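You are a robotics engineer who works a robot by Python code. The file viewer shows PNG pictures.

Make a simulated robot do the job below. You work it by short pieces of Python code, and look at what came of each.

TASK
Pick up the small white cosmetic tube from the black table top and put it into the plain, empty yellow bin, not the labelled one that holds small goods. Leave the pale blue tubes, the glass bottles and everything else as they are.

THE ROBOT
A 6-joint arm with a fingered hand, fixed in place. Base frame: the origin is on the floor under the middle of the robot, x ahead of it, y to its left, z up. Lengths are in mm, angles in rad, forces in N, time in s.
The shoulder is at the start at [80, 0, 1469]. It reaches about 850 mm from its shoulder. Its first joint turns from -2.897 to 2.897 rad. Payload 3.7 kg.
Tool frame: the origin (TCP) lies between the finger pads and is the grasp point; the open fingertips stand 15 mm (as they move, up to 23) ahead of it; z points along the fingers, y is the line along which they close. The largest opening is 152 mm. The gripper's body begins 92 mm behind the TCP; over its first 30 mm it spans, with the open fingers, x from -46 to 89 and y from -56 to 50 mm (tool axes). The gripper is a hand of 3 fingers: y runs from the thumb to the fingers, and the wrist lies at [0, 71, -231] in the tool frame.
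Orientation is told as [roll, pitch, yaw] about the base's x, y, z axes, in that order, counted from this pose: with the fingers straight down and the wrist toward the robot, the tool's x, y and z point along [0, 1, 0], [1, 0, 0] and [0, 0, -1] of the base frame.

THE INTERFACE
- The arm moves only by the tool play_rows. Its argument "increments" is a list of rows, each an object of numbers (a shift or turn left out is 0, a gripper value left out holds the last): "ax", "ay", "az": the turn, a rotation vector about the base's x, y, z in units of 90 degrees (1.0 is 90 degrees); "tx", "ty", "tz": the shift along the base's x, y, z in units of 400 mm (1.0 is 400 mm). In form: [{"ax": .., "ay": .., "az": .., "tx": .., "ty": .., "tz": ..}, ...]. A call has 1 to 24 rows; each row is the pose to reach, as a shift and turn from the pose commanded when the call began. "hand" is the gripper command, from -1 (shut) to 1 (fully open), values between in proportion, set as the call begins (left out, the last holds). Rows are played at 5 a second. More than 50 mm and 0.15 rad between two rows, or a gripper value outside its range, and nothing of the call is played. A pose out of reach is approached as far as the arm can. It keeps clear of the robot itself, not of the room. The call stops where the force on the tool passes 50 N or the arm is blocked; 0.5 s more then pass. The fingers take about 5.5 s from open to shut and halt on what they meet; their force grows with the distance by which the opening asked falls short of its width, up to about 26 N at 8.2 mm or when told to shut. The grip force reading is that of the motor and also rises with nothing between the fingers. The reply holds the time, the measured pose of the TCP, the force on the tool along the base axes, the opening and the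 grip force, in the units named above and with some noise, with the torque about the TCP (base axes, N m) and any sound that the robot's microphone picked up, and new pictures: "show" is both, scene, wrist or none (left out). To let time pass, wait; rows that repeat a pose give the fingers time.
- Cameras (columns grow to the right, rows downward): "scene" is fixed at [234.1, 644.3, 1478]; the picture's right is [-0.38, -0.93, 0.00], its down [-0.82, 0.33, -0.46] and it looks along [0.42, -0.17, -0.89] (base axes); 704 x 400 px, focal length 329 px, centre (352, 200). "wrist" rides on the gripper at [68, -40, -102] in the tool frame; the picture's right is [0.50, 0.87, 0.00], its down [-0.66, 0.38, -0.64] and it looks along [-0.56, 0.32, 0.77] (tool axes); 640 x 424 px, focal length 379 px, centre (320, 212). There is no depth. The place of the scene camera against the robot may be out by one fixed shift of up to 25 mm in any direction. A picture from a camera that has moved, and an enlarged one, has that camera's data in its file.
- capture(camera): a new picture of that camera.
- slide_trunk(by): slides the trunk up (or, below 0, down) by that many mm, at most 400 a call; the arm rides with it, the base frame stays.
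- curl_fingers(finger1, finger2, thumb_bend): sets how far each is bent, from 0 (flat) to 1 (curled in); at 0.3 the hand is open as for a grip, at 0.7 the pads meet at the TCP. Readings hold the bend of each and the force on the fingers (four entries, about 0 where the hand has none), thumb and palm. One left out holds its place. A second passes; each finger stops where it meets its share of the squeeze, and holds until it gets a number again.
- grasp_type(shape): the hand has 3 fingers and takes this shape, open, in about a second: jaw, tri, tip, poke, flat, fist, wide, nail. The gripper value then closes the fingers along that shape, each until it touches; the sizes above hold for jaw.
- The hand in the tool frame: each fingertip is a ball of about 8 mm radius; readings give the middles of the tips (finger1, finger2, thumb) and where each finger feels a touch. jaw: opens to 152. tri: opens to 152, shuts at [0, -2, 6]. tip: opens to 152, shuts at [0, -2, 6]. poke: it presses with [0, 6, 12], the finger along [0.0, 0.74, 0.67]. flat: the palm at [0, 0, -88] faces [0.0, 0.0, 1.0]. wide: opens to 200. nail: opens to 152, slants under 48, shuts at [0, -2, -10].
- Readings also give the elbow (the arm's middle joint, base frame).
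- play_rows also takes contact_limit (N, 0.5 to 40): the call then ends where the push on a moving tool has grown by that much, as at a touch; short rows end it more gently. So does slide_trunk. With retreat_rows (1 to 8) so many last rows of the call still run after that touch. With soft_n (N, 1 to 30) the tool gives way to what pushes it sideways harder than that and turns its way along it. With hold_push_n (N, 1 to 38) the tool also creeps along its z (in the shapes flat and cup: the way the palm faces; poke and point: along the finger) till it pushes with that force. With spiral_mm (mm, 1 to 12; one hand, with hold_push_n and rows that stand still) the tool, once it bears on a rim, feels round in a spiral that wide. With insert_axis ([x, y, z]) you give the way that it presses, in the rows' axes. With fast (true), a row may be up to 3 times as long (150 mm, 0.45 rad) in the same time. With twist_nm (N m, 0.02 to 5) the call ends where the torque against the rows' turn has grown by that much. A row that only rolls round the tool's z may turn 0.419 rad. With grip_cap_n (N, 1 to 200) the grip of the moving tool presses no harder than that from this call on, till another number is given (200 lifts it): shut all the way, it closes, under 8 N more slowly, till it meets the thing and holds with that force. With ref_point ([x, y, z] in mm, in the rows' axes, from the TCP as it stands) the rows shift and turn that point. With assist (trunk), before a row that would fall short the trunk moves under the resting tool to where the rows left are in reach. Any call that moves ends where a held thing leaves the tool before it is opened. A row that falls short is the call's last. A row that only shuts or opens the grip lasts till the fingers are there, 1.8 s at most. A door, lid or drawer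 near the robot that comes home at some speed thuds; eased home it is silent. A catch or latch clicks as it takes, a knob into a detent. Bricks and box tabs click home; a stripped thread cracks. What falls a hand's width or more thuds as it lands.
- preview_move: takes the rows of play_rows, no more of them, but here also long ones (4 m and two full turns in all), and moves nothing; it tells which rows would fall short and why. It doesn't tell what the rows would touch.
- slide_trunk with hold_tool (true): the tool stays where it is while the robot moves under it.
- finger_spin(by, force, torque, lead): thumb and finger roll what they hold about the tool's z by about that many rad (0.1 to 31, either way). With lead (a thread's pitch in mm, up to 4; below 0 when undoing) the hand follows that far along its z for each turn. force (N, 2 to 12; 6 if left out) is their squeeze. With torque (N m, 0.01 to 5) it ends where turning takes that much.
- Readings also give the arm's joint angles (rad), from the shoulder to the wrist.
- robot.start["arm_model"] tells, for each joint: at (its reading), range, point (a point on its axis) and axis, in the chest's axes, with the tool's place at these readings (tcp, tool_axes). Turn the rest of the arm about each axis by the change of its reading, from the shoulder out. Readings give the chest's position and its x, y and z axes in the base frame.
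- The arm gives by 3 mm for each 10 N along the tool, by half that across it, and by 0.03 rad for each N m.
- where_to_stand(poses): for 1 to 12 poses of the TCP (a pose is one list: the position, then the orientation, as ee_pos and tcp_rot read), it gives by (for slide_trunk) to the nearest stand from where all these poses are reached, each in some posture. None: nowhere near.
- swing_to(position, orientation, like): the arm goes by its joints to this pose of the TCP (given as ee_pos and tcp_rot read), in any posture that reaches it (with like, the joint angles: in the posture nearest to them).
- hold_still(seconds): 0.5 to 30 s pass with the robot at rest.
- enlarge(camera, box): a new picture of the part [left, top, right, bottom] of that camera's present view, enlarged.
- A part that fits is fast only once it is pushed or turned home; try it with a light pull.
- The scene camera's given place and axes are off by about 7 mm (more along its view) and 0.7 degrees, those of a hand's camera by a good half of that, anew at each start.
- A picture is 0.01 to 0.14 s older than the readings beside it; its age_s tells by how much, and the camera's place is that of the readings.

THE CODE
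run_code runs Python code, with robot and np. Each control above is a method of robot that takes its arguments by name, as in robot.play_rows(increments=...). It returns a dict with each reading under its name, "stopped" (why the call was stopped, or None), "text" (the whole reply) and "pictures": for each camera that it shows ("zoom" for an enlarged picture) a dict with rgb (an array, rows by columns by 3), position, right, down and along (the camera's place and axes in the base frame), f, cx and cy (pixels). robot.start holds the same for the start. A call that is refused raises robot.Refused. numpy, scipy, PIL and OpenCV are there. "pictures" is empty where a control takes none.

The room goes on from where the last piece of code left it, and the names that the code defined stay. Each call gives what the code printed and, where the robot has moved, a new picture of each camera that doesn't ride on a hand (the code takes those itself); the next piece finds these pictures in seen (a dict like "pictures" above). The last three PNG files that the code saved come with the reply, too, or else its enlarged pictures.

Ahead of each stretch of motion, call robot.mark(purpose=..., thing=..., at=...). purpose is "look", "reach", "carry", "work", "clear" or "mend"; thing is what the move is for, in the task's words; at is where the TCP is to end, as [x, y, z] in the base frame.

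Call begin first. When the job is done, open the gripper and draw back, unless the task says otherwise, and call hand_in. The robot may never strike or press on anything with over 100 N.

Request:
begin()

```text
The code runs in /workdir/runs/start0.
t: 0.0
ee_pos: [330.7, 12.4, 798.1]
tcp_rot: [-0.002, 0.0, 0.0]
wrist_force: [-0.2, 0.1, 0.8]
ft_torque: [0.01, 0.01, -0.01]
opening: 151.9
grip_force: 0.0
shape: jaw
bend: [0.3, 0.3, 0.3]
finger forces: [0.0, 0.1, 0.1, 0.0, 0.1, 0.0]
fingertips: [[73.2, 42.4, 5.4], [-72.8, 41.9, 5.4], [-0.7, -84.4, 5.3]]
joint angles: [-0.042, 0.129, 0.0, 1.159, 0.03, -1.986, 0.044]
elbow: [160.5, 2.5, 1134.1]
trunk travel left (down, up): [-830.0, 10.0]
chest position: [-0.3, 0.2, 1469.7]
chest axes: [[1.0, 0.0, 0.0], [0.0, 1.0, 0.0], [0.0, 0.0, 1.0]]
at 0 s; pictures: scene
```

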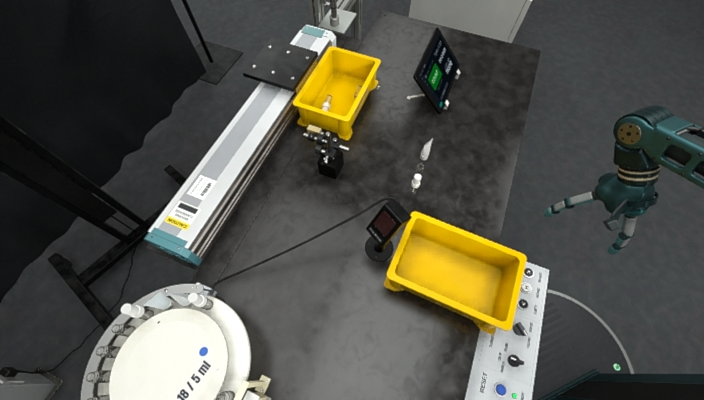

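```python
from PIL import Image
print(robot.start.keys())
print(robot.start['arm_model'])
def sv(p,name,scale=1):
    im=Image.fromarray(np.asarray(p['rgb']).astype(np.uint8))
    if scale!=1: im=im.resize((int(im.width*scale),int(im.height*scale)),Image.LANCZOS)
    im.save(name)
def cam(p): return {k:v for k,v in p.items() if k!='rgb'}
r=robot.capture(camera='scene'); S0=r['pictures']['scene']; sv(S0,'s0.png',2); print(cam(S0))
r=robot.enlarge(camera='scene',box=[380,125,470,205]); Z0=r['pictures']['zoom']; sv(Z0,'z0.png'); print(cam(Z0), Z0['rgb'].shape)
r=robot.capture(camera='wrist'); W0=r['pictures']['wrist']; sv(W0,'w0.png',2); print(cam(W0))
```

```text
dict_keys(['stopped', 'text', 't', 'ee_pos', 'tcp_rot', 'wrist_force', 'ft_torque', 'opening', 'grip_force', 'shape', 'bend', 'finger forces', 'fingertips', 'joint angles', 'elbow', 'trunk travel left (down, up)', 'chest position', 'chest axes', 'pictures', 'arm_model'])
{'at': [-0.04136, 0.12933, 0.0, 1.15872, 0.02932, -1.98566, 0.04381], 'range': [[-2.86234, 2.86234], [-1.15192, 2.16421], [0.0, 0.0], [0.03491, 2.56563], [-2.86234, 2.86234], [-2.00713, 0.95993], [-3.00197, 3.00197]], 'point': [[80.0, 0.0, 98.3], [80.0, 0.0, 0.1], [93.2, 0.5, -101.5], [158.7, 3.3, -333.9], [229.3, 6.2, -390.9], [400.1, 13.3, -440.5], [355.1, 13.3, -494.2]], 'axis': [[0.0, 0.0, -1.0], [0.0414, -0.9991, 0.0], [0.0, 0.0, 0.0], [0.0414, -0.9991, 0.0], [0.9595, 0.0397, -0.2789], [0.0332, -0.9991, -0.0281], [-0.6427, 0.0002, -0.7661]], 'slides': [False, False, False, False, False, False, False], 'tcp': [329.4, 13.3, -671.1], 'tool_axes': [[0.0004, 1.0, -0.0001], [1.0, -0.0004, 0.0001], [0.0001, -0.0001, -1.0]]}
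{'position': array([ 234.1,  644.3, 1478. ]), 'right': array([-0.3754, -0.9269,  0.    ]), 'down': array([-0.8239,  0.3336, -0.4581]), 'along': array([ 0.4246, -0.172 , -0.8889]), 'f': 329.1, 'cx': 352.0, 'cy': 200.0, 'age_s': 0.107}
{'position': array([ 234.1,  644.3, 1478. ]), 'right': array([-0.3754, -0.9269,  0.    ]), 'down': array([-0.8239,  0.3336, -0.4581]), 'along': array([ 0.4246, -0.172 , -0.8889]), 'f': 1645.4, 'cx': -13.0, 'cy': 375.0, 'age_s': 0.107} (400, 704, 3)
{'position': array([290.6,  82.2, 899.9]), 'right': array([8.667e-01, 4.988e-01, 3.000e-04]), 'down': array([ 0.3814, -0.6631,  0.6441]), 'along': array([ 0.3214, -0.5581, -0.765 ]), 'f': 379.3, 'cx': 320.0, 'cy': 212.0, 'age_s': 0.018}
at 0 s; pictures: s0.png, z0.png, w0.png
```

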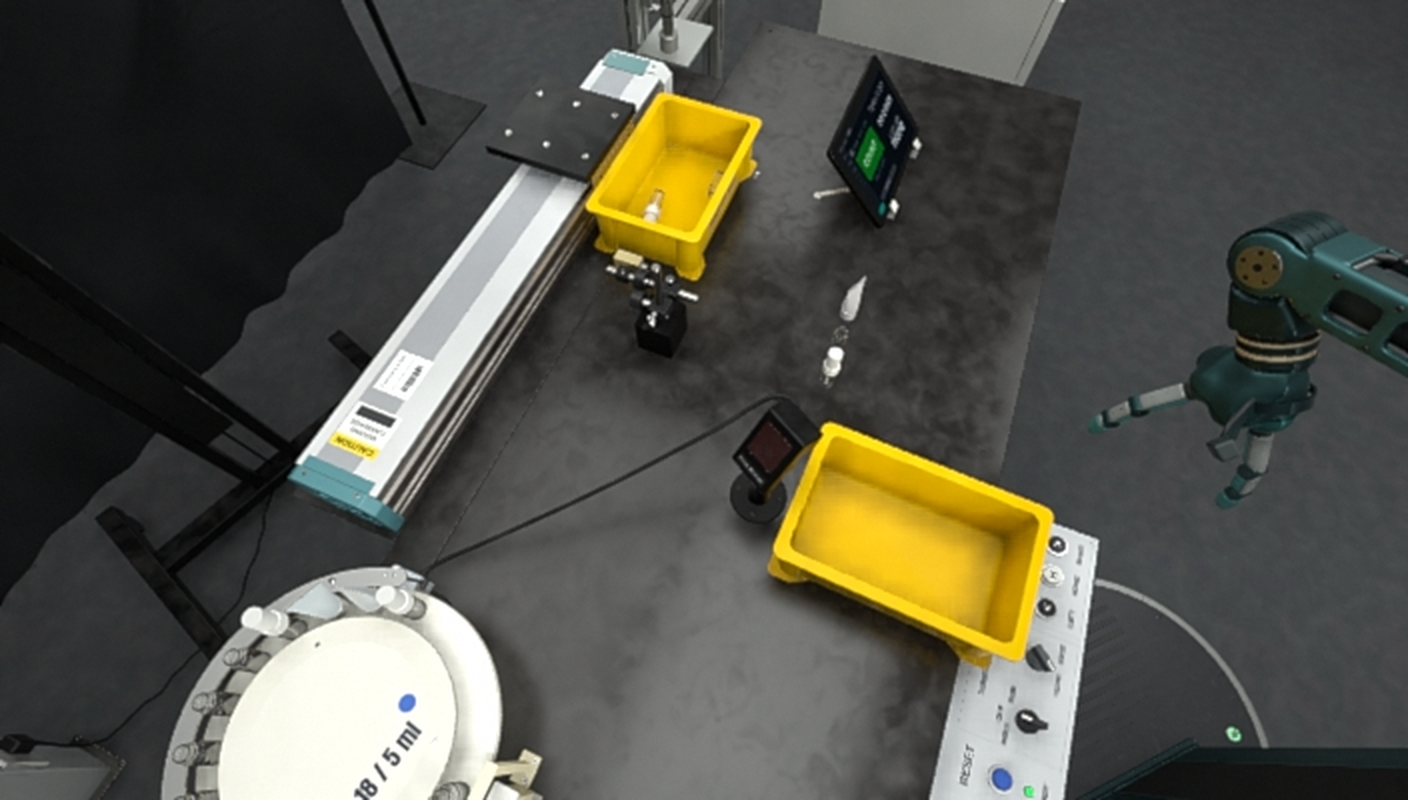

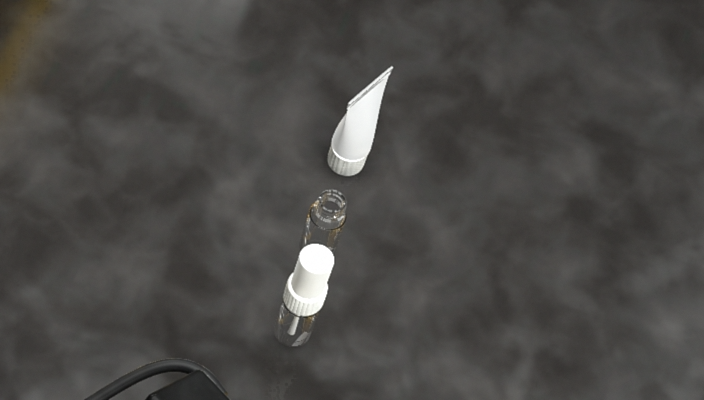

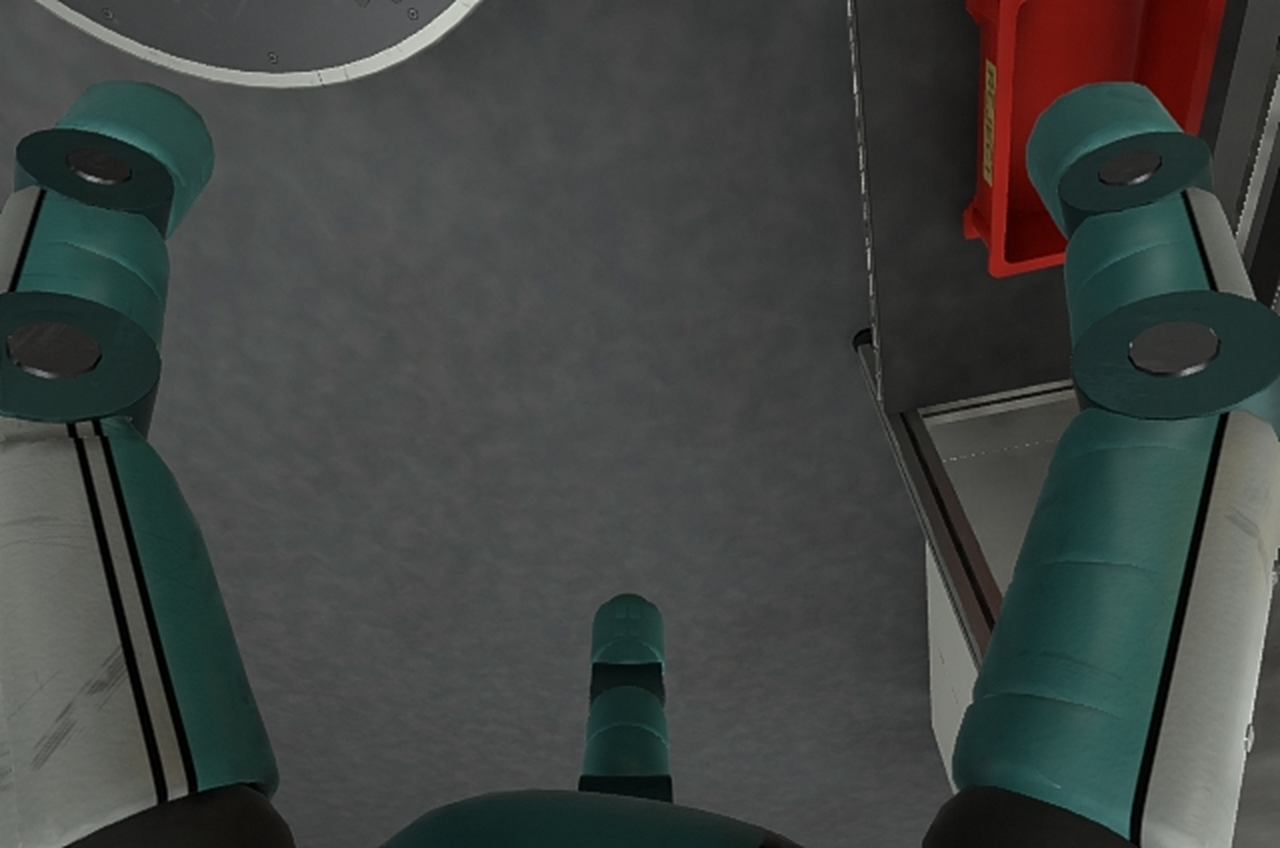

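```python
r=robot.enlarge(camera='scene',box=[270,20,480,180]); Z1=r['pictures']['zoom']; sv(Z1,'z1.png',2)
r=robot.enlarge(camera='scene',box=[350,190,560,340]); Z2=r['pictures']['zoom']; sv(Z2,'z2.png',2)
r=robot.enlarge(camera='scene',box=[70,260,290,400]); Z3=r['pictures']['zoom']; sv(Z3,'z3.png',2)
```

```text
at 0 s; pictures: z1.png, z2.png, z3.png
```

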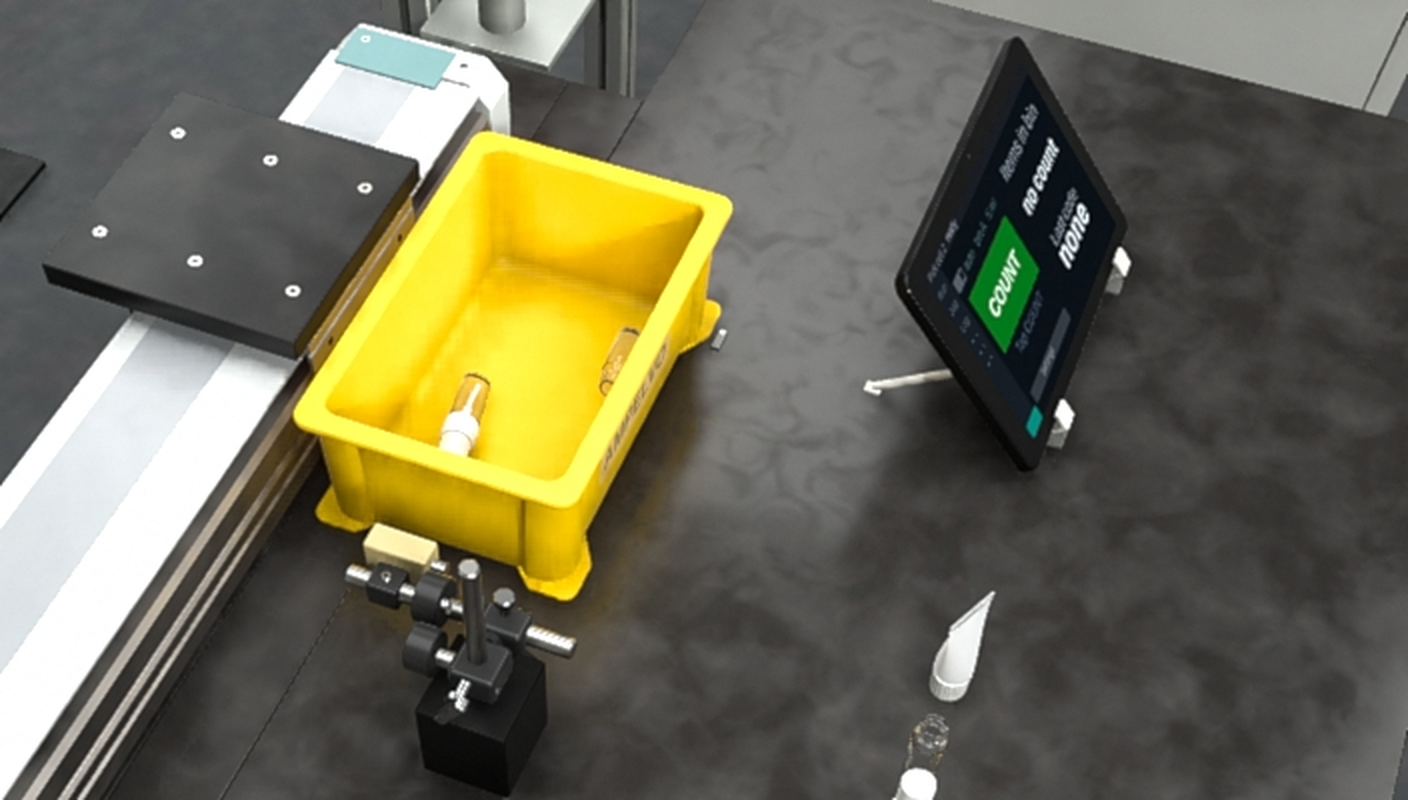

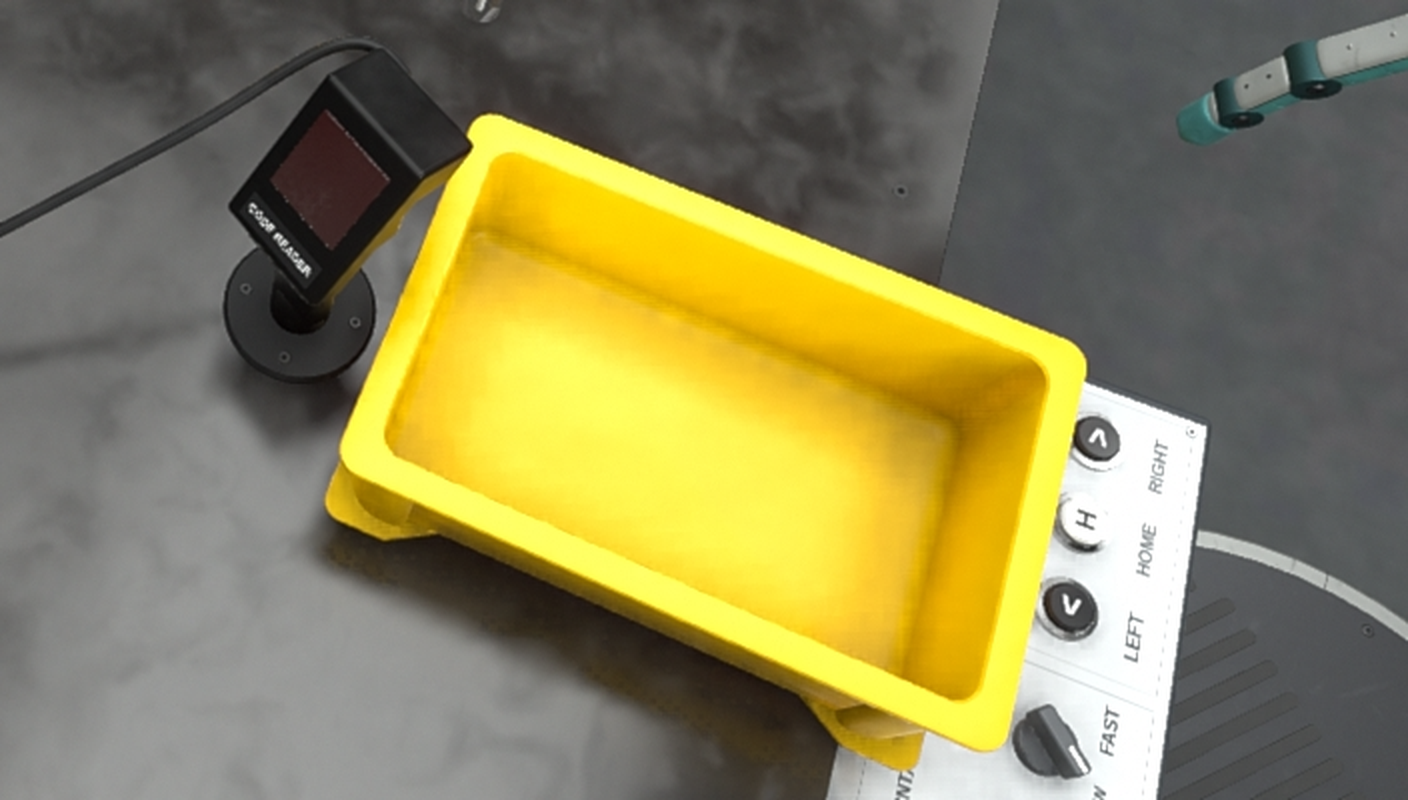

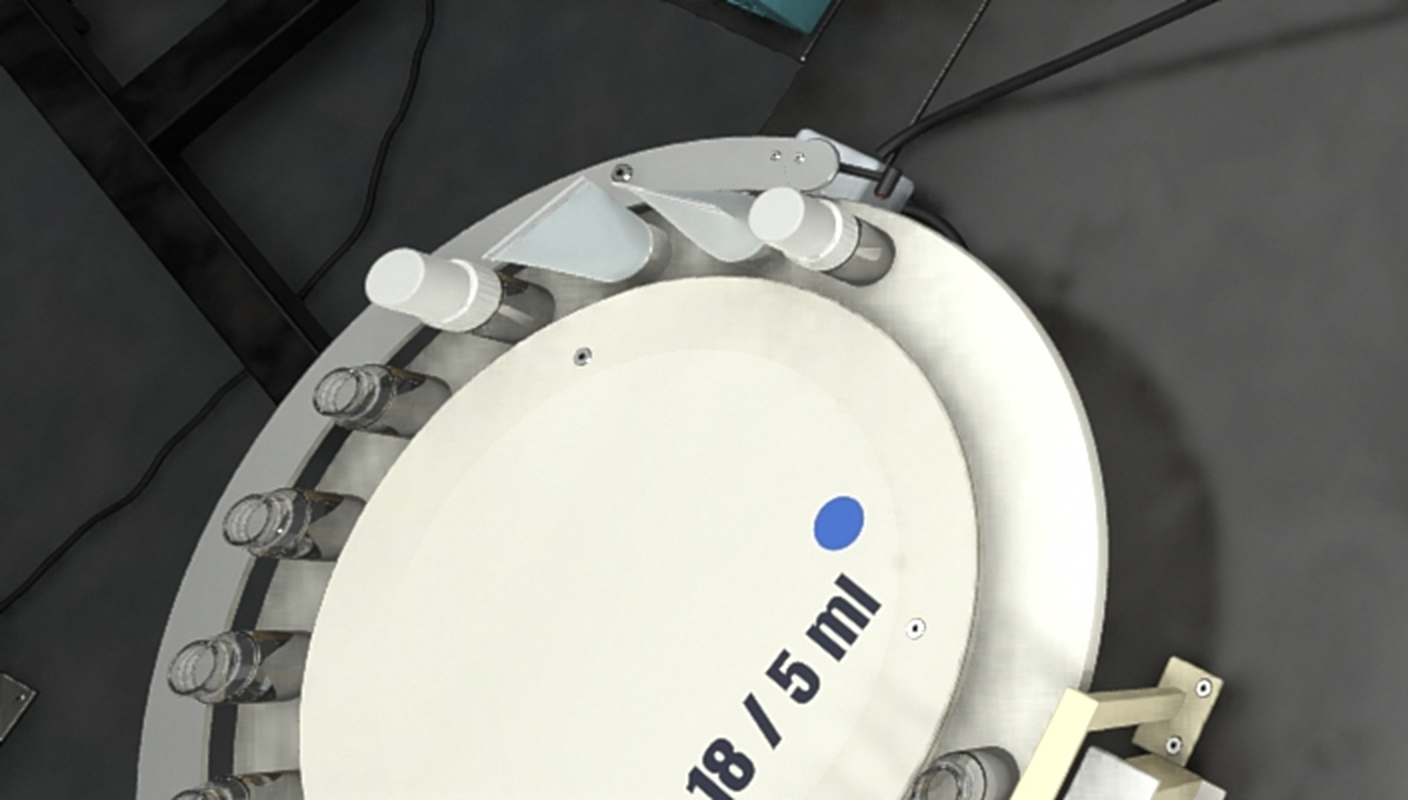

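```python
def ray(p,u,v):
    d=np.array(p['along'])+np.array(p['right'])*(u-p['cx'])/p['f']+np.array(p['down'])*(v-p['cy'])/p['f']
    return np.array(p['position'],float),d/np.linalg.norm(d)
def atz(p,u,v,z):
    o,d=ray(p,u,v); return o+d*(z-o[2])/d[2]
def proj(p,X):
    d=np.array(X,float)-np.array(p['position']); z=d@np.array(p['along'])
    return np.array([p['cx']+p['f']*(d@np.array(p['right']))/z,p['cy']+p['f']*(d@np.array(p['down']))/z])
np.set_printoptions(precision=1,suppress=True)
for z in (700,750,800,850,900):
    print(z,'edge',atz(S0,540,50.5,z),atz(S0,500,237,z),'far',atz(S0,383,11,z),'tube',atz(Z0,346,165,z),'bottle',atz(Z0,294,333,z),'bin',atz(S0,386,286,z),atz(S0,493,332,z))
r=robot.enlarge(camera='scene',box=[530,90,704,270]); Z4=r['pictures']['zoom']; sv(Z4,'z4.png',2); print(cam(Z4))
r=robot.enlarge(camera='scene',box=[480,240,704,400]); Z5=r['pictures']['zoom']; sv(Z5,'z5.png',2)
r=robot.enlarge(camera='wrist',box=[400,0,640,200]); Z6=r['pictures']['zoom']; sv(Z6,'z6.png',2)
```

```text
700 edge [ 902.  -330.5  700. ] [369.1 188.2 700. ] far [1306.2   83.8  700. ] tube [653.7 253.8 700. ] bottle [567.2 330.8 700. ] bin [365.6 505.  700. ] [185.7 328.6 700. ]
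750 edge [ 859.  -267.9  750. ] [360.4 217.5 750. ] far [1237.3  119.8  750. ] tube [626.7 278.9 750. ] bottle [545.8 351.  750. ] bin [357.2 514.  750. ] [188.8 348.9 750. ]
800 edge [ 816.1 -205.2  800. ] [351.7 246.8 800. ] far [1168.4  155.8  800. ] tube [599.7 304.  800. ] bottle [524.4 371.1 800. ] bin [348.7 522.9 800. ] [191.9 369.1 800. ]
850 edge [ 773.2 -142.6  850. ] [343.1 276.1 850. ] far [1099.5  191.8  850. ] tube [572.8 329.1 850. ] bottle [503.  391.3 850. ] bin [340.3 531.9 850. ] [195.1 389.4 850. ]
900 edge [730.3 -79.9 900. ] [334.4 305.4 900. ] far [1030.6  227.9  900. ] tube [545.8 354.2 900. ] bottle [481.6 411.4 900. ] bin [331.8 540.8 900. ] [198.2 409.7 900. ]
{'position': array([ 234.1,  644.3, 1478. ]), 'right': array([-0.4, -0.9,  0. ]), 'down': array([-0.8,  0.3, -0.5]), 'along': array([ 0.4, -0.2, -0.9]), 'f': 731.3, 'cx': -78.2, 'cy': 244.4, 'age_s': 0.107}
at 0 s; pictures: z4.png, z5.png, z6.png
```

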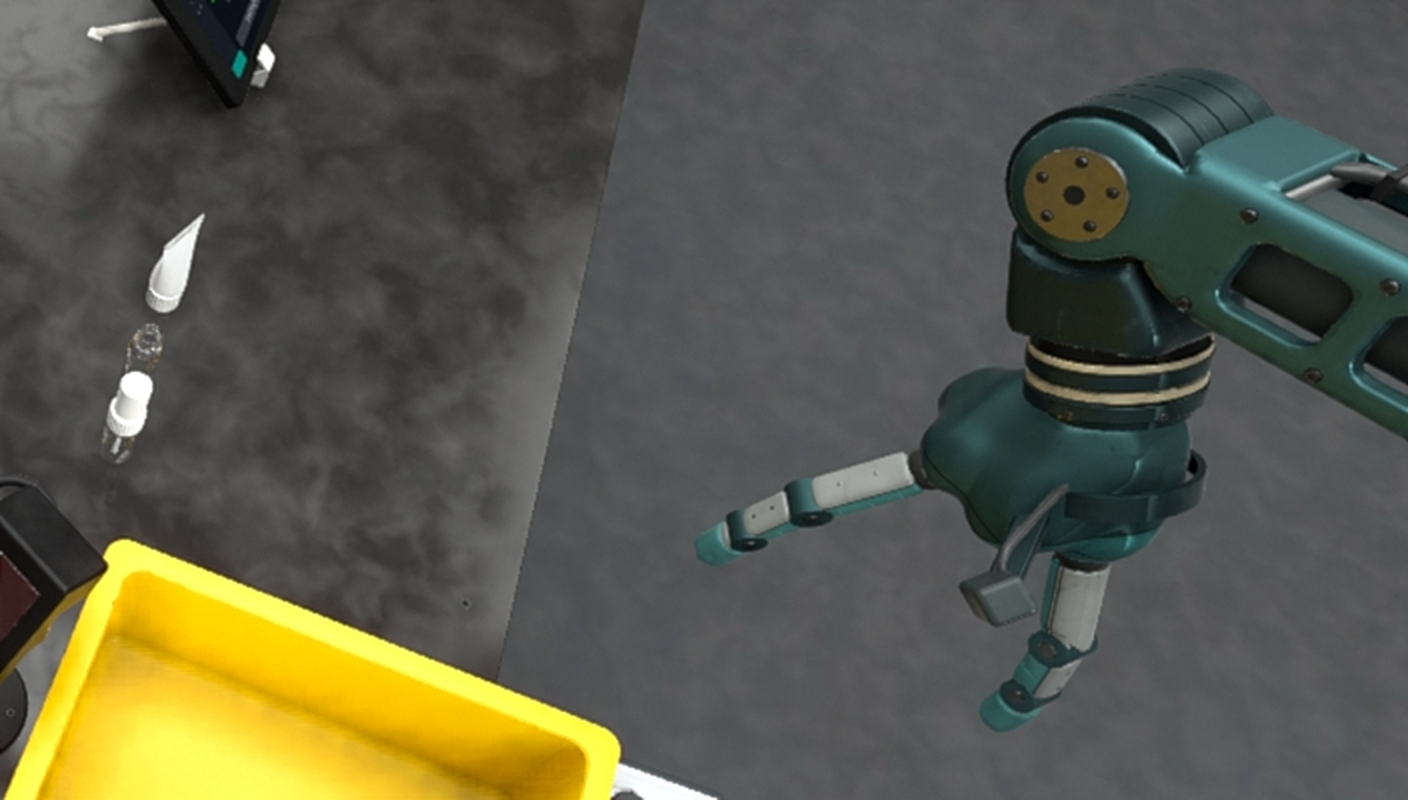

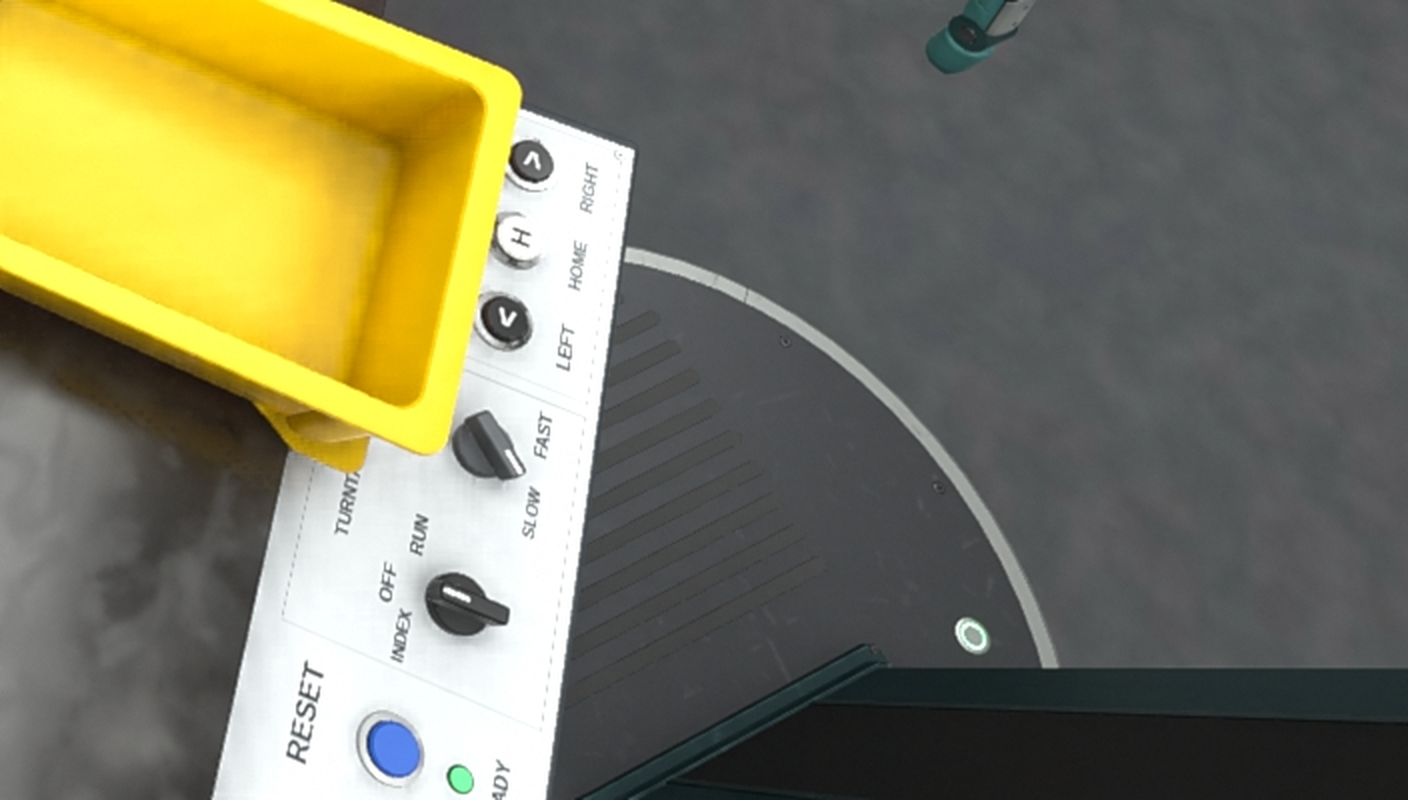

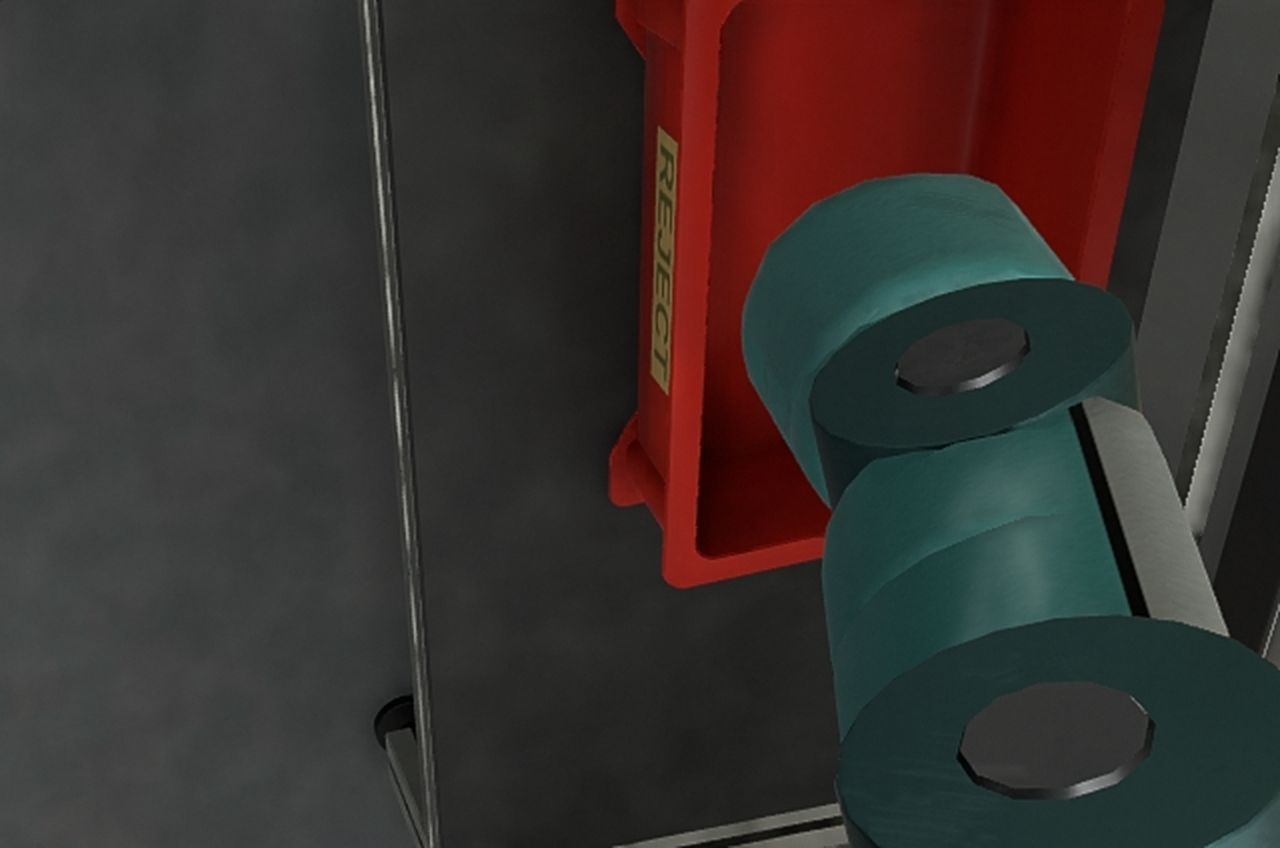

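```python
np.set_printoptions(precision=3,suppress=True)
print('foot',atz(Z6,402/2,725/2,0),atz(Z6,402/2,725/2,20))
for z in (100,200,300,400): print(z,atz(W0,426,0,z),atz(W0,440,200,z))
r=robot.enlarge(camera='wrist',box=[540,0,640,200]); Z7=r['pictures']['zoom']; sv(Z7,'z7.png',2); print(cam(Z7))
r=robot.enlarge(camera='wrist',box=[400,150,640,424]); Z8=r['pictures']['zoom']; sv(Z8,'z8.png',2); print(cam(Z8))
# check scene camera against fingertips
R0=np.array([[0,1,0],[1,0,0],[0,0,-1.]]).T
for t in robot.start['fingertips']:
    X=np.array(robot.start['ee_pos'])+R0@np.array(t); print(X,proj(Z4,X)*2,proj(W0,X)*2)
```

```text
foot [ 870.963 -282.242    0.   ] [ 858.065 -274.142   20.   ]
100 [539.786  48.011 100.   ] [ 884.995 -304.175  100.   ]
200 [508.634  52.285 200.   ] [ 810.687 -255.873  200.   ]
300 [477.482  56.559 300.   ] [ 736.378 -207.57   300.   ]
400 [446.329  60.833 400.   ] [ 662.069 -159.267  400.   ]
{'position': array([290.6,  82.2, 899.9]), 'right': array([0.867, 0.499, 0.   ]), 'down': array([ 0.381, -0.663,  0.644]), 'along': array([ 0.321, -0.558, -0.765]), 'f': 804.2, 'cx': -38.4, 'cy': 449.4, 'age_s': 0.018}
{'position': array([290.6,  82.2, 899.9]), 'right': array([0.867, 0.499, 0.   ]), 'down': array([ 0.381, -0.663,  0.644]), 'along': array([ 0.321, -0.558, -0.765]), 'f': 587.0, 'cx': 144.8, 'cy': 95.9, 'age_s': 0.018}
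[373.1  85.6 792.7] [734.768 513.738] [1160.55   140.579]
[372.6 -60.4 792.7] [957.804 423.448] [639.63  653.198]
[246.3  11.7 792.8] [1020.411  676.521] [118.444 146.678]
at 0 s; pictures: z7.png, z8.png
```

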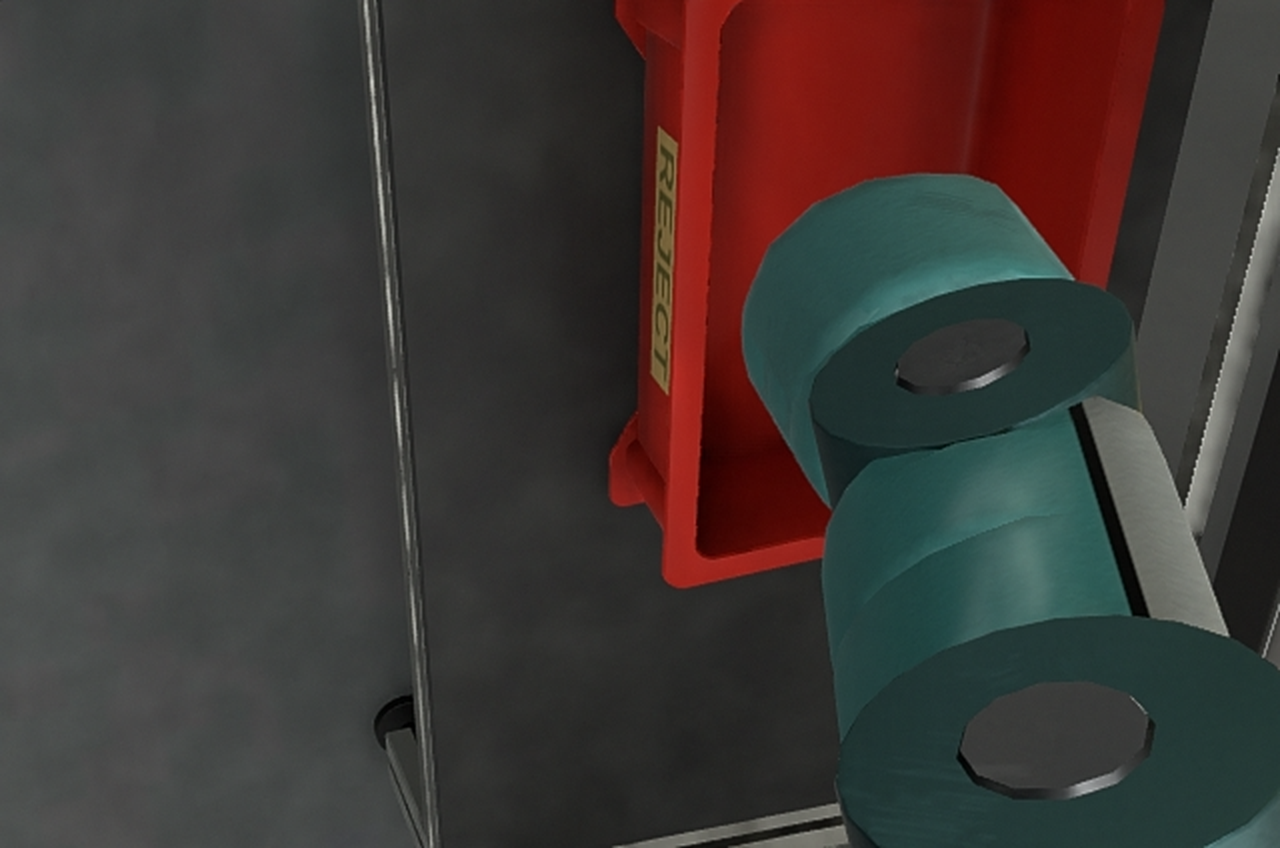

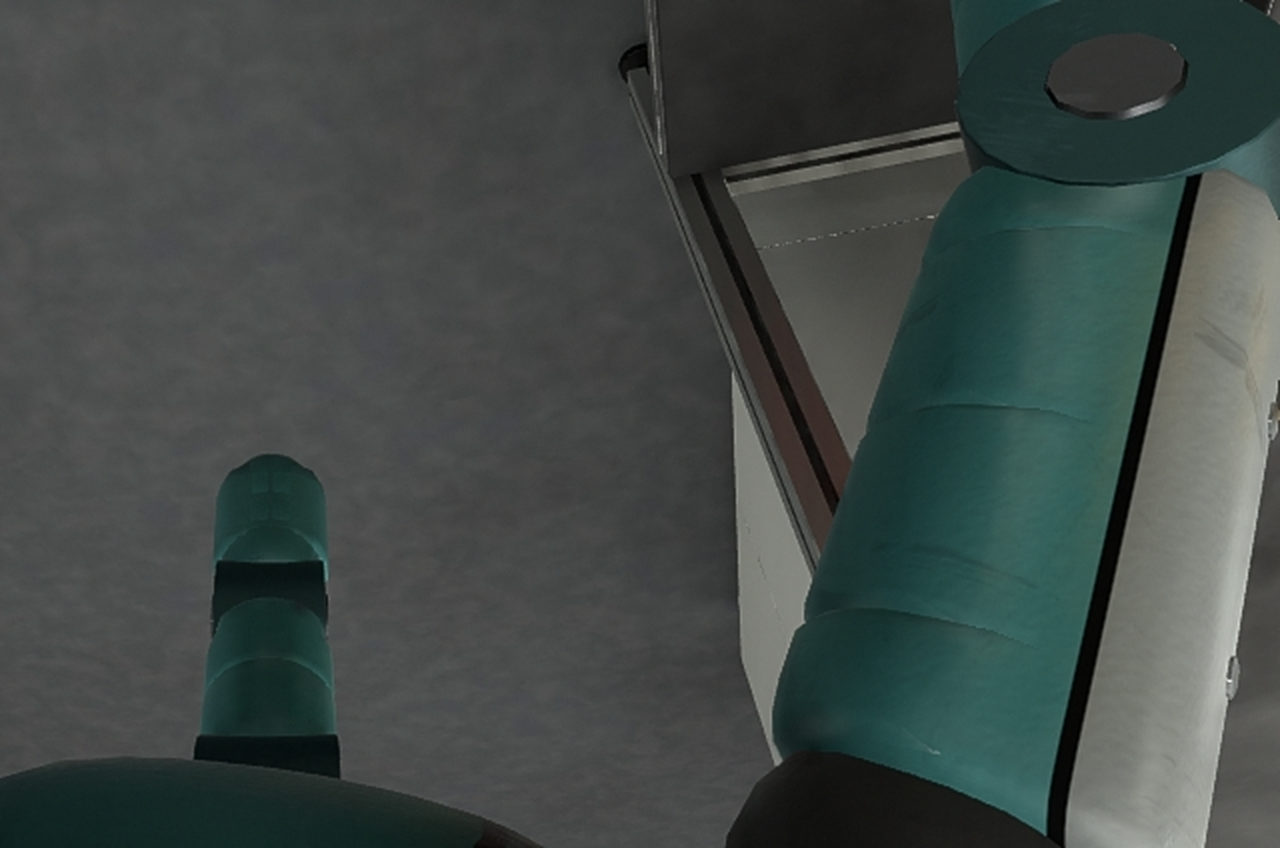

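```python
def shifted(p,s):
    q=dict(p); q['position']=np.array(p['position'])+s; return q
ss=[]
for X,uv in (([373.1,85.6,792.7],(718/2,542/2)),([246.3,11.7,792.8],(1003/2,708/2))):
    o,d=ray(Z4,*uv); v=np.array(X)-o; ss.append(v-d*(v@d))
print(ss); sh=np.mean(ss,0)
S=shifted(S0,sh)
o,d1=ray(S,540,50.5); _,d2=ray(S,500,237); n=np.cross(d1,d2)
ow,dw=ray(Z7,1272/2,640/2)
t=((o-ow)@n)/(dw@n); print('edge',ow+t*dw)
r=robot.enlarge(camera='scene',box=[405,132,445,196]); Z9=r['pictures']['zoom']; sv(Z9,'z9.png',2); print(cam(Z9))
```

```text
[array([  8.336, -10.564,   9.896]), array([  9.629, -10.829,   9.725])]
edge [489.322  75.532 725.032]
{'position': array([ 234.1,  644.3, 1478. ]), 'right': array([-0.375, -0.927,  0.   ]), 'down': array([-0.824,  0.334, -0.458]), 'along': array([ 0.425, -0.172, -0.889]), 'f': 2056.7, 'cx': -104.2, 'cy': 425.0, 'age_s': 0.107}
at 0 s; pictures: z9.png
```

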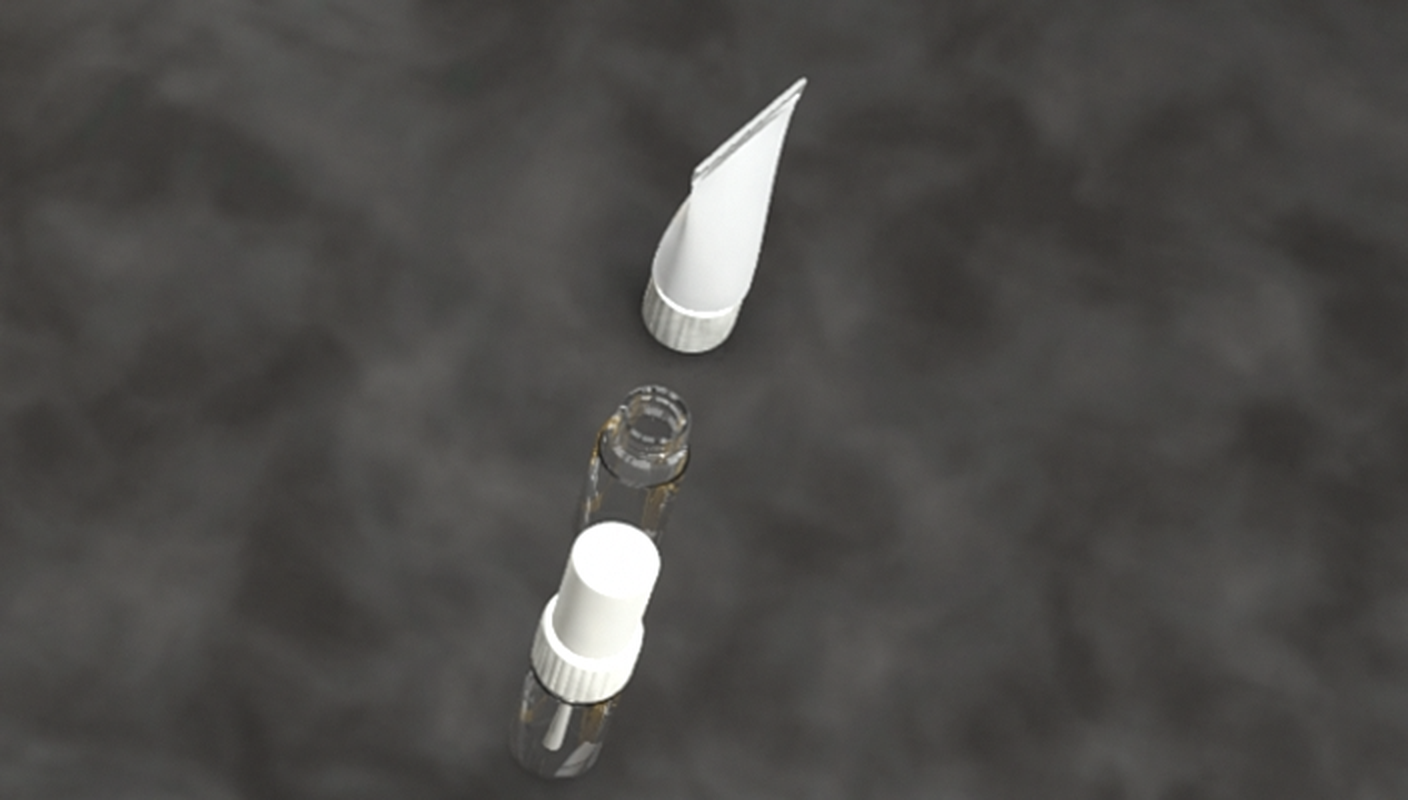

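```python
np.set_printoptions(precision=1,suppress=True)
Zs=shifted(Z9,sh); Z2s=shifted(Z2,sh); Z1s=shifted(Z1,sh)
def above(p,u,v,B):
    o,d=ray(p,u,v); t=((B[:2]-o[:2])@d[:2])/(d[:2]@d[:2]); return o+t*d
for zt in (730,750):
    B=atz(Zs,690/2,310/2,zt); T=above(Zs,749/2,126/2,B)
    e1=atz(Zs,695/2,174/2,T[2]); e2=atz(Zs,804/2,79/2,T[2])
    print('tube',B,T,e1,e2,np.linalg.norm(e2-e1),np.degrees(np.arctan2(*(e2-e1)[[1,0]])), 'dia',98/2/Z9['f']*((B-Zs['position'])@Zs['along']))
    B2=atz(Zs,556/2,738/2,zt); print('spray',B2,above(Zs,616/2,558/2,B2))
    print('open',atz(Zs,655/2,415/2,zt+42),atz(Zs,620/2,545/2,zt))
    f1=atz(Z2s,335/2,505/2,zt+3); f2=atz(Z2s,910/2,760/2,zt+3); print('feet',f1,f2,np.linalg.norm(f1-f2))
    for h in (70,80,90,100):
        c=[atz(Z2s,u/2,v/2,zt+h) for u,v in ((335,467),(1000,760),(1092,348),(478,106))]
        print(h,c,np.linalg.norm(c[0]-c[1]),np.linalg.norm(c[2]-c[1]),np.mean(c,0))
    print('floor',[atz(Z2s,u/2,v/2,zt+3) for u,v in ((478,232),(955,425))])
    Br=atz(Z2s,299/2,310/2,zt+4); print('reader',Br,above(Z2s,385/2,50/2,Br))
    print('tablet',atz(Z1s,1030/2,468/2,zt+10),atz(Z1s,1128/2,230/2,zt+10),[ (atz(Z1s,897/2,283/2,zt+h),atz(Z1s,1017/2,38/2,zt+h)) for h in (120,140)])
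```

```text
tube [655.3 251.2 730. ] [655.7 251.6 796.3] [649.  267.8 796.3] [662.2 235.2 796.3] 35.16450998068043 -68.00931323497257 dia 21.78535179839789
spray [569.3 328.1 730. ] [569.5 328.3 802.4]
open [611.8 291.4 772. ] [606.6 293.8 730. ]
feet [373.5 497.6 733. ] [194.8 326.5 733. ] 247.41255219514434
70 [array([375.5, 503.4, 800. ]), array([186.7, 323.3, 800. ]), array([304.2, 198.4, 800. ]), array([495.1, 380. , 800. ])] 260.8729793724249 171.470651473126 [340.4 351.3 800. ]
80 [array([373.5, 505.3, 810. ]), array([187.5, 327.8, 810. ]), array([303.3, 204.7, 810. ]), array([491.4, 383.7, 810. ])] 257.0801747069308 168.97765780062255 [338.9 355.4 810. ]
90 [array([371.6, 507.2, 820. ]), array([188.4, 332.4, 820. ]), array([302.4, 211.1, 820. ]), array([487.8, 387.4, 820. ])] 253.2873700414367 166.48466412811908 [337.5 359.5 820. ]
100 [array([369.7, 509.1, 830. ]), array([189.2, 336.9, 830. ]), array([301.5, 217.4, 830. ]), array([484.1, 391.1, 830. ])] 249.4945653759426 163.99167045561558 [336.1 363.6 830. ]
floor [array([462.2, 384.4, 733. ]), array([303.5, 232.4, 733. ])]
reader [458.6 476.3 734. ] [453.3 469.5 992.6]
tablet [768.8 139.3 740. ] [921.4 -17.4 740. ] [(array([833., 215., 850.]), array([988.7,  55.8, 850. ])), (array([814.5, 228.2, 870. ]), array([965.3,  73.9, 870. ]))]
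tube [644.4 261.3 750. ] [644.8 261.7 814.5] [638.3 277.4 814.5] [651.1 245.7 814.5] 34.236454135859184 -68.00931323497261 dia 21.210396450545744
spray [560.7 336.2 750. ] [560.9 336.4 820.5]
open [601.5 300.9 792. ] [597.  302.7 750. ]
feet [370.1 501.2 753. ] [196.  334.7 753. ] 240.85692941298595
70 [array([371.6, 507.2, 820. ]), array([188.4, 332.4, 820. ]), array([302.4, 211.1, 820. ]), array([487.8, 387.4, 820. ])] 253.2873700414367 166.48466412811908 [337.5 359.5 820. ]
80 [array([369.7, 509.1, 830. ]), array([189.2, 336.9, 830. ]), array([301.5, 217.4, 830. ]), array([484.1, 391.1, 830. ])] 249.4945653759426 163.99167045561558 [336.1 363.6 830. ]
90 [array([367.8, 511. , 840. ]), array([190. , 341.4, 840. ]), array([300.6, 223.7, 840. ]), array([480.4, 394.8, 840. ])] 245.70176071044844 161.4986767831121 [334.7 367.7 840. ]
100 [array([365.8, 512.9, 850. ]), array([190.8, 345.9, 850. ]), array([299.7, 230. , 850. ]), array([476.8, 398.4, 850. ])] 241.90895604495432 159.00568311060857 [333.3 371.8 850. ]
floor [array([456.4, 391. , 753. ]), array([301.9, 243. , 753. ])]
reader [452.9 480.5 754. ] [ 447.7  473.8 1005.8]
tablet [754.7 152.6 760. ] [903.3  -0.  760. ] [(array([814.5, 228.2, 870. ]), array([965.3,  73.9, 870. ])), (array([796. , 241.3, 890. ]), array([941.9,  92. , 890. ]))]
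at 0 s; pictures: none, as the robot has not moved
```

```python
from scipy.spatial.transform import Rotation as Rot
from scipy.optimize import least_squares
np.set_printoptions(precision=2,suppress=True)
AM=robot.start['arm_model']
q0=np.array(AM['at']); P=np.array(AM['point']); A=np.array(AM['axis']); rng=np.array(AM['range'])
def fk(q,cz):
    R=np.eye(3); t=np.zeros(3); pts=[]
    for i in range(7):
        pts.append(R@P[i]+t+[0,0,cz])
        if i==2: continue
        Ri=Rot.from_rotvec(A[i]/np.linalg.norm(A[i])*(q[i]-q0[i])).as_matrix()
        t=R@(P[i]-Ri@P[i])+t; R=R@Ri
    return R@np.array(AM['tcp'])+t+[0,0,cz], R@np.array(AM['tool_axes']).T, pts
idx=[0,1,3,4,5,6]
def ik(p,Rt,cz,qs):
    def f(x):
        q=np.zeros(7); q[idx]=x; a,b,_=fk(q,cz)
        return np.r_[a-p,300*Rot.from_matrix(b@Rt.T).as_rotvec()]
    s=least_squares(f,np.clip(np.array(qs)[idx],rng[idx,0]+1e-4,rng[idx,1]-1e-4),bounds=(rng[idx,0],rng[idx,1]))
    q=np.zeros(7); q[idx]=s.x; return q,np.linalg.norm(s.fun)
def ori(yaw,tilt=0,az=24):
    # fingers lean outward (toward azimuth az) by tilt degrees
    ax=np.array([np.sin(np.radians(az)),-np.cos(np.radians(az)),0])
    return Rot.from_rotvec(ax*np.radians(tilt))*Rot.from_euler('z',yaw,degrees=True)
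for yaw in (142,-98):
  for tilt in (0,4,7):
    o=ori(yaw,tilt); e=list(o.as_euler('xyz'))
    print(yaw,tilt,(o.as_matrix()@R0)[:,2],robot.where_to_stand(poses=[[648,258,765]+e,[648,258,880]+e])['text'])
    for cz in (1100,1150,1200):
        q,err=ik(np.array([648,258,765.]),o.as_matrix()@R0,cz,[-.4,.9,0,.8,0,-1,-2*np.sign(yaw)])
        print('   ',cz,q,round(err,1),fk(q,cz)[2][3],fk(q,cz)[2][5])
```

```text
142 0 [ 0.  0. -1.] by: None
    1100 [-0.53  1.2   0.    0.46 -0.65 -1.4  -1.92] 0.0 [ 364.9   167.74 1008.13] [592.22 301.56 995.55]
    1150 [-0.53  1.21  0.    0.24 -0.69 -1.23 -1.78] 5.5 [ 366.17  168.31 1063.27] [586.4  297.81 996.43]
    1200 [-0.53  1.13  0.    0.24 -0.71 -1.14 -1.72] 17.3 [ 359.4   163.83 1086.72] [574.42 289.89 999.44]
142 4 [ 0.06  0.03 -1.  ] by: None
    1100 [-0.54  1.07  0.    0.74 -0.65 -1.47 -1.97] 0.0 [351.62 161.07 965.79] [577.6  295.05 992.67]
    1150 [-0.54  1.06  0.    0.56 -0.67 -1.32 -1.85] 0.0 [ 351.23  160.83 1014.73] [577.6  295.04 992.67]
    1200 [-0.53  1.12  0.    0.24 -0.74 -1.11 -1.66] 6.0 [ 357.77  164.42 1083.61] [571.53 290.95 993.96]
142 7 [ 0.11  0.05 -0.99] by: -400.0
    1100 [-0.54  1.    0.    0.87 -0.66 -1.48 -1.97] 0.0 [343.15 156.91 945.53] [566.77 290.23 989.78]
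    1150 [-0.54  0.98  0.    0.73 -0.68 -1.35 -1.87] 0.0 [339.95 155.   988.35] [566.77 290.23 989.78]
    1200 [-0.54  1.03  0.    0.43 -0.73 -1.16 -1.7 ] 0.0 [ 346.81  159.08 1054.28] [566.78 290.22 989.78]
-98 0 [ 0.  0. -1.] by: None
    1100 [-0.32  1.14  0.    0.59  0.62 -1.4   2.03] 0.0 [387.89 103.72 989.61] [638.1  187.94 995.57]
    1150 [-0.32  1.21  0.    0.24  0.67 -1.18  1.86] 1.3 [ 394.51  105.99 1062.88] [636.57 187.5  995.77]
    1200 [-0.33  1.13  0.    0.24  0.7  -1.09  1.79] 13.1 [ 386.6   103.76 1086.13] [622.57 183.55 998.44]
-98 4 [ 0.06  0.03 -1.  ] by: None
    1100 [-0.32  1.04  0.    0.81  0.63 -1.44  2.06] 0.0 [375.39  98.65 955.97] [623.49 181.44 992.39]
    1150 [-0.32  1.02  0.    0.65  0.65 -1.3   1.95] 0.0 [ 373.13   97.9  1000.92] [623.49 181.44 992.39]
    1200 [-0.32  1.12  0.    0.24  0.73 -1.06  1.74] 1.8 [ 385.91  102.25 1082.93] [621.34 180.86 992.77]
-98 7 [ 0.11  0.05 -0.99] by: -400.0
    1100 [-0.32  0.98  0.    0.93  0.63 -1.45  2.06] 0.0 [366.87  95.16 937.58] [612.69 176.62 989.27]
    1150 [-0.32  0.95  0.    0.8   0.65 -1.32  1.97] 0.0 [362.22  93.62 978.78] [612.69 176.63 989.28]
    1200 [-0.32  0.97  0.    0.56  0.7  -1.15  1.82] 0.0 [ 365.94   94.85 1035.77] [612.69 176.63 989.28]
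at 0 s; pictures: scene
```

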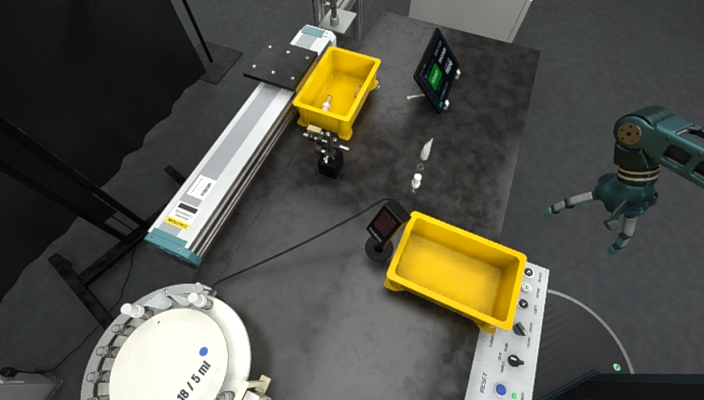

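```python
for yaw in (142,152,162,-98,-108,-118):
  for tilt in (0,3,6):
    o=ori(yaw,tilt); e=list(o.as_euler('xyz'))
    a=robot.where_to_stand(poses=[[648,258,765]+e])['text']
    b=robot.where_to_stand(poses=[[648,258,765]+e,[642,255,850]+e])['text']
    q,err=ik(np.array([648,258,765.]),o.as_matrix()@R0,1150,[-.4,.9,0,.8,0,-1,-2*np.sign(yaw)])
    print(yaw,tilt,a,b,q,round(err,1))
```

```text
142 0 by: None by: None [-0.53  1.21  0.    0.24 -0.69 -1.23 -1.78] 5.5
142 3 by: None by: None [-0.53  1.1   0.    0.47 -0.68 -1.3  -1.83] 0.0
142 6 by: -400.0 by: -400.0 [-0.54  1.    0.    0.68 -0.67 -1.34 -1.87] 0.0
152 0 by: None by: None [-0.52  1.11  0.    0.46 -0.62 -1.22 -2.02] 0.0
152 3 by: -400.0 by: -400.0 [-0.52  1.01  0.    0.68 -0.61 -1.28 -2.06] 0.0
152 6 by: -500.0 by: -400.0 [-0.53  0.94  0.    0.82 -0.62 -1.29 -2.06] 0.0
162 0 by: -500.0 by: None [-0.51  1.02  0.    0.66 -0.53 -1.21 -2.25] 0.0
162 3 by: -400.0 by: -400.0 [-0.51  0.95  0.    0.8  -0.53 -1.23 -2.26] 0.0
162 6 by: -500.0 by: -400.0 [-0.51  0.89  0.    0.92 -0.53 -1.23 -2.26] 0.0
-98 0 by: None by: None [-0.32  1.21  0.    0.24  0.67 -1.18  1.86] 1.3
-98 3 by: None by: None [-0.32  1.05  0.    0.59  0.65 -1.29  1.95] 0.0
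-98 6 by: -500.0 by: -400.0 [-0.32  0.97  0.    0.75  0.65 -1.32  1.96] 0.0
-108 0 by: None by: None [-0.34  1.06  0.    0.57  0.58 -1.22  2.14] 0.0
-108 3 by: -400.0 by: -400.0 [-0.33  0.98  0.    0.75  0.57 -1.25  2.15] 0.0
-108 6 by: -500.0 by: -400.0 [-0.33  0.91  0.    0.87  0.58 -1.26  2.16] 0.0
-118 0 by: -400.0 by: -400.0 [-0.35  0.99  0.    0.72  0.48 -1.2   2.35] 0.0
-118 3 by: -400.0 by: -400.0 [-0.35  0.93  0.    0.85  0.48 -1.21  2.36] 0.0
-118 6 by: -500.0 by: -400.0 [-0.35  0.87  0.    0.95  0.49 -1.2   2.35] 0.0
at 0 s; pictures: scene
```

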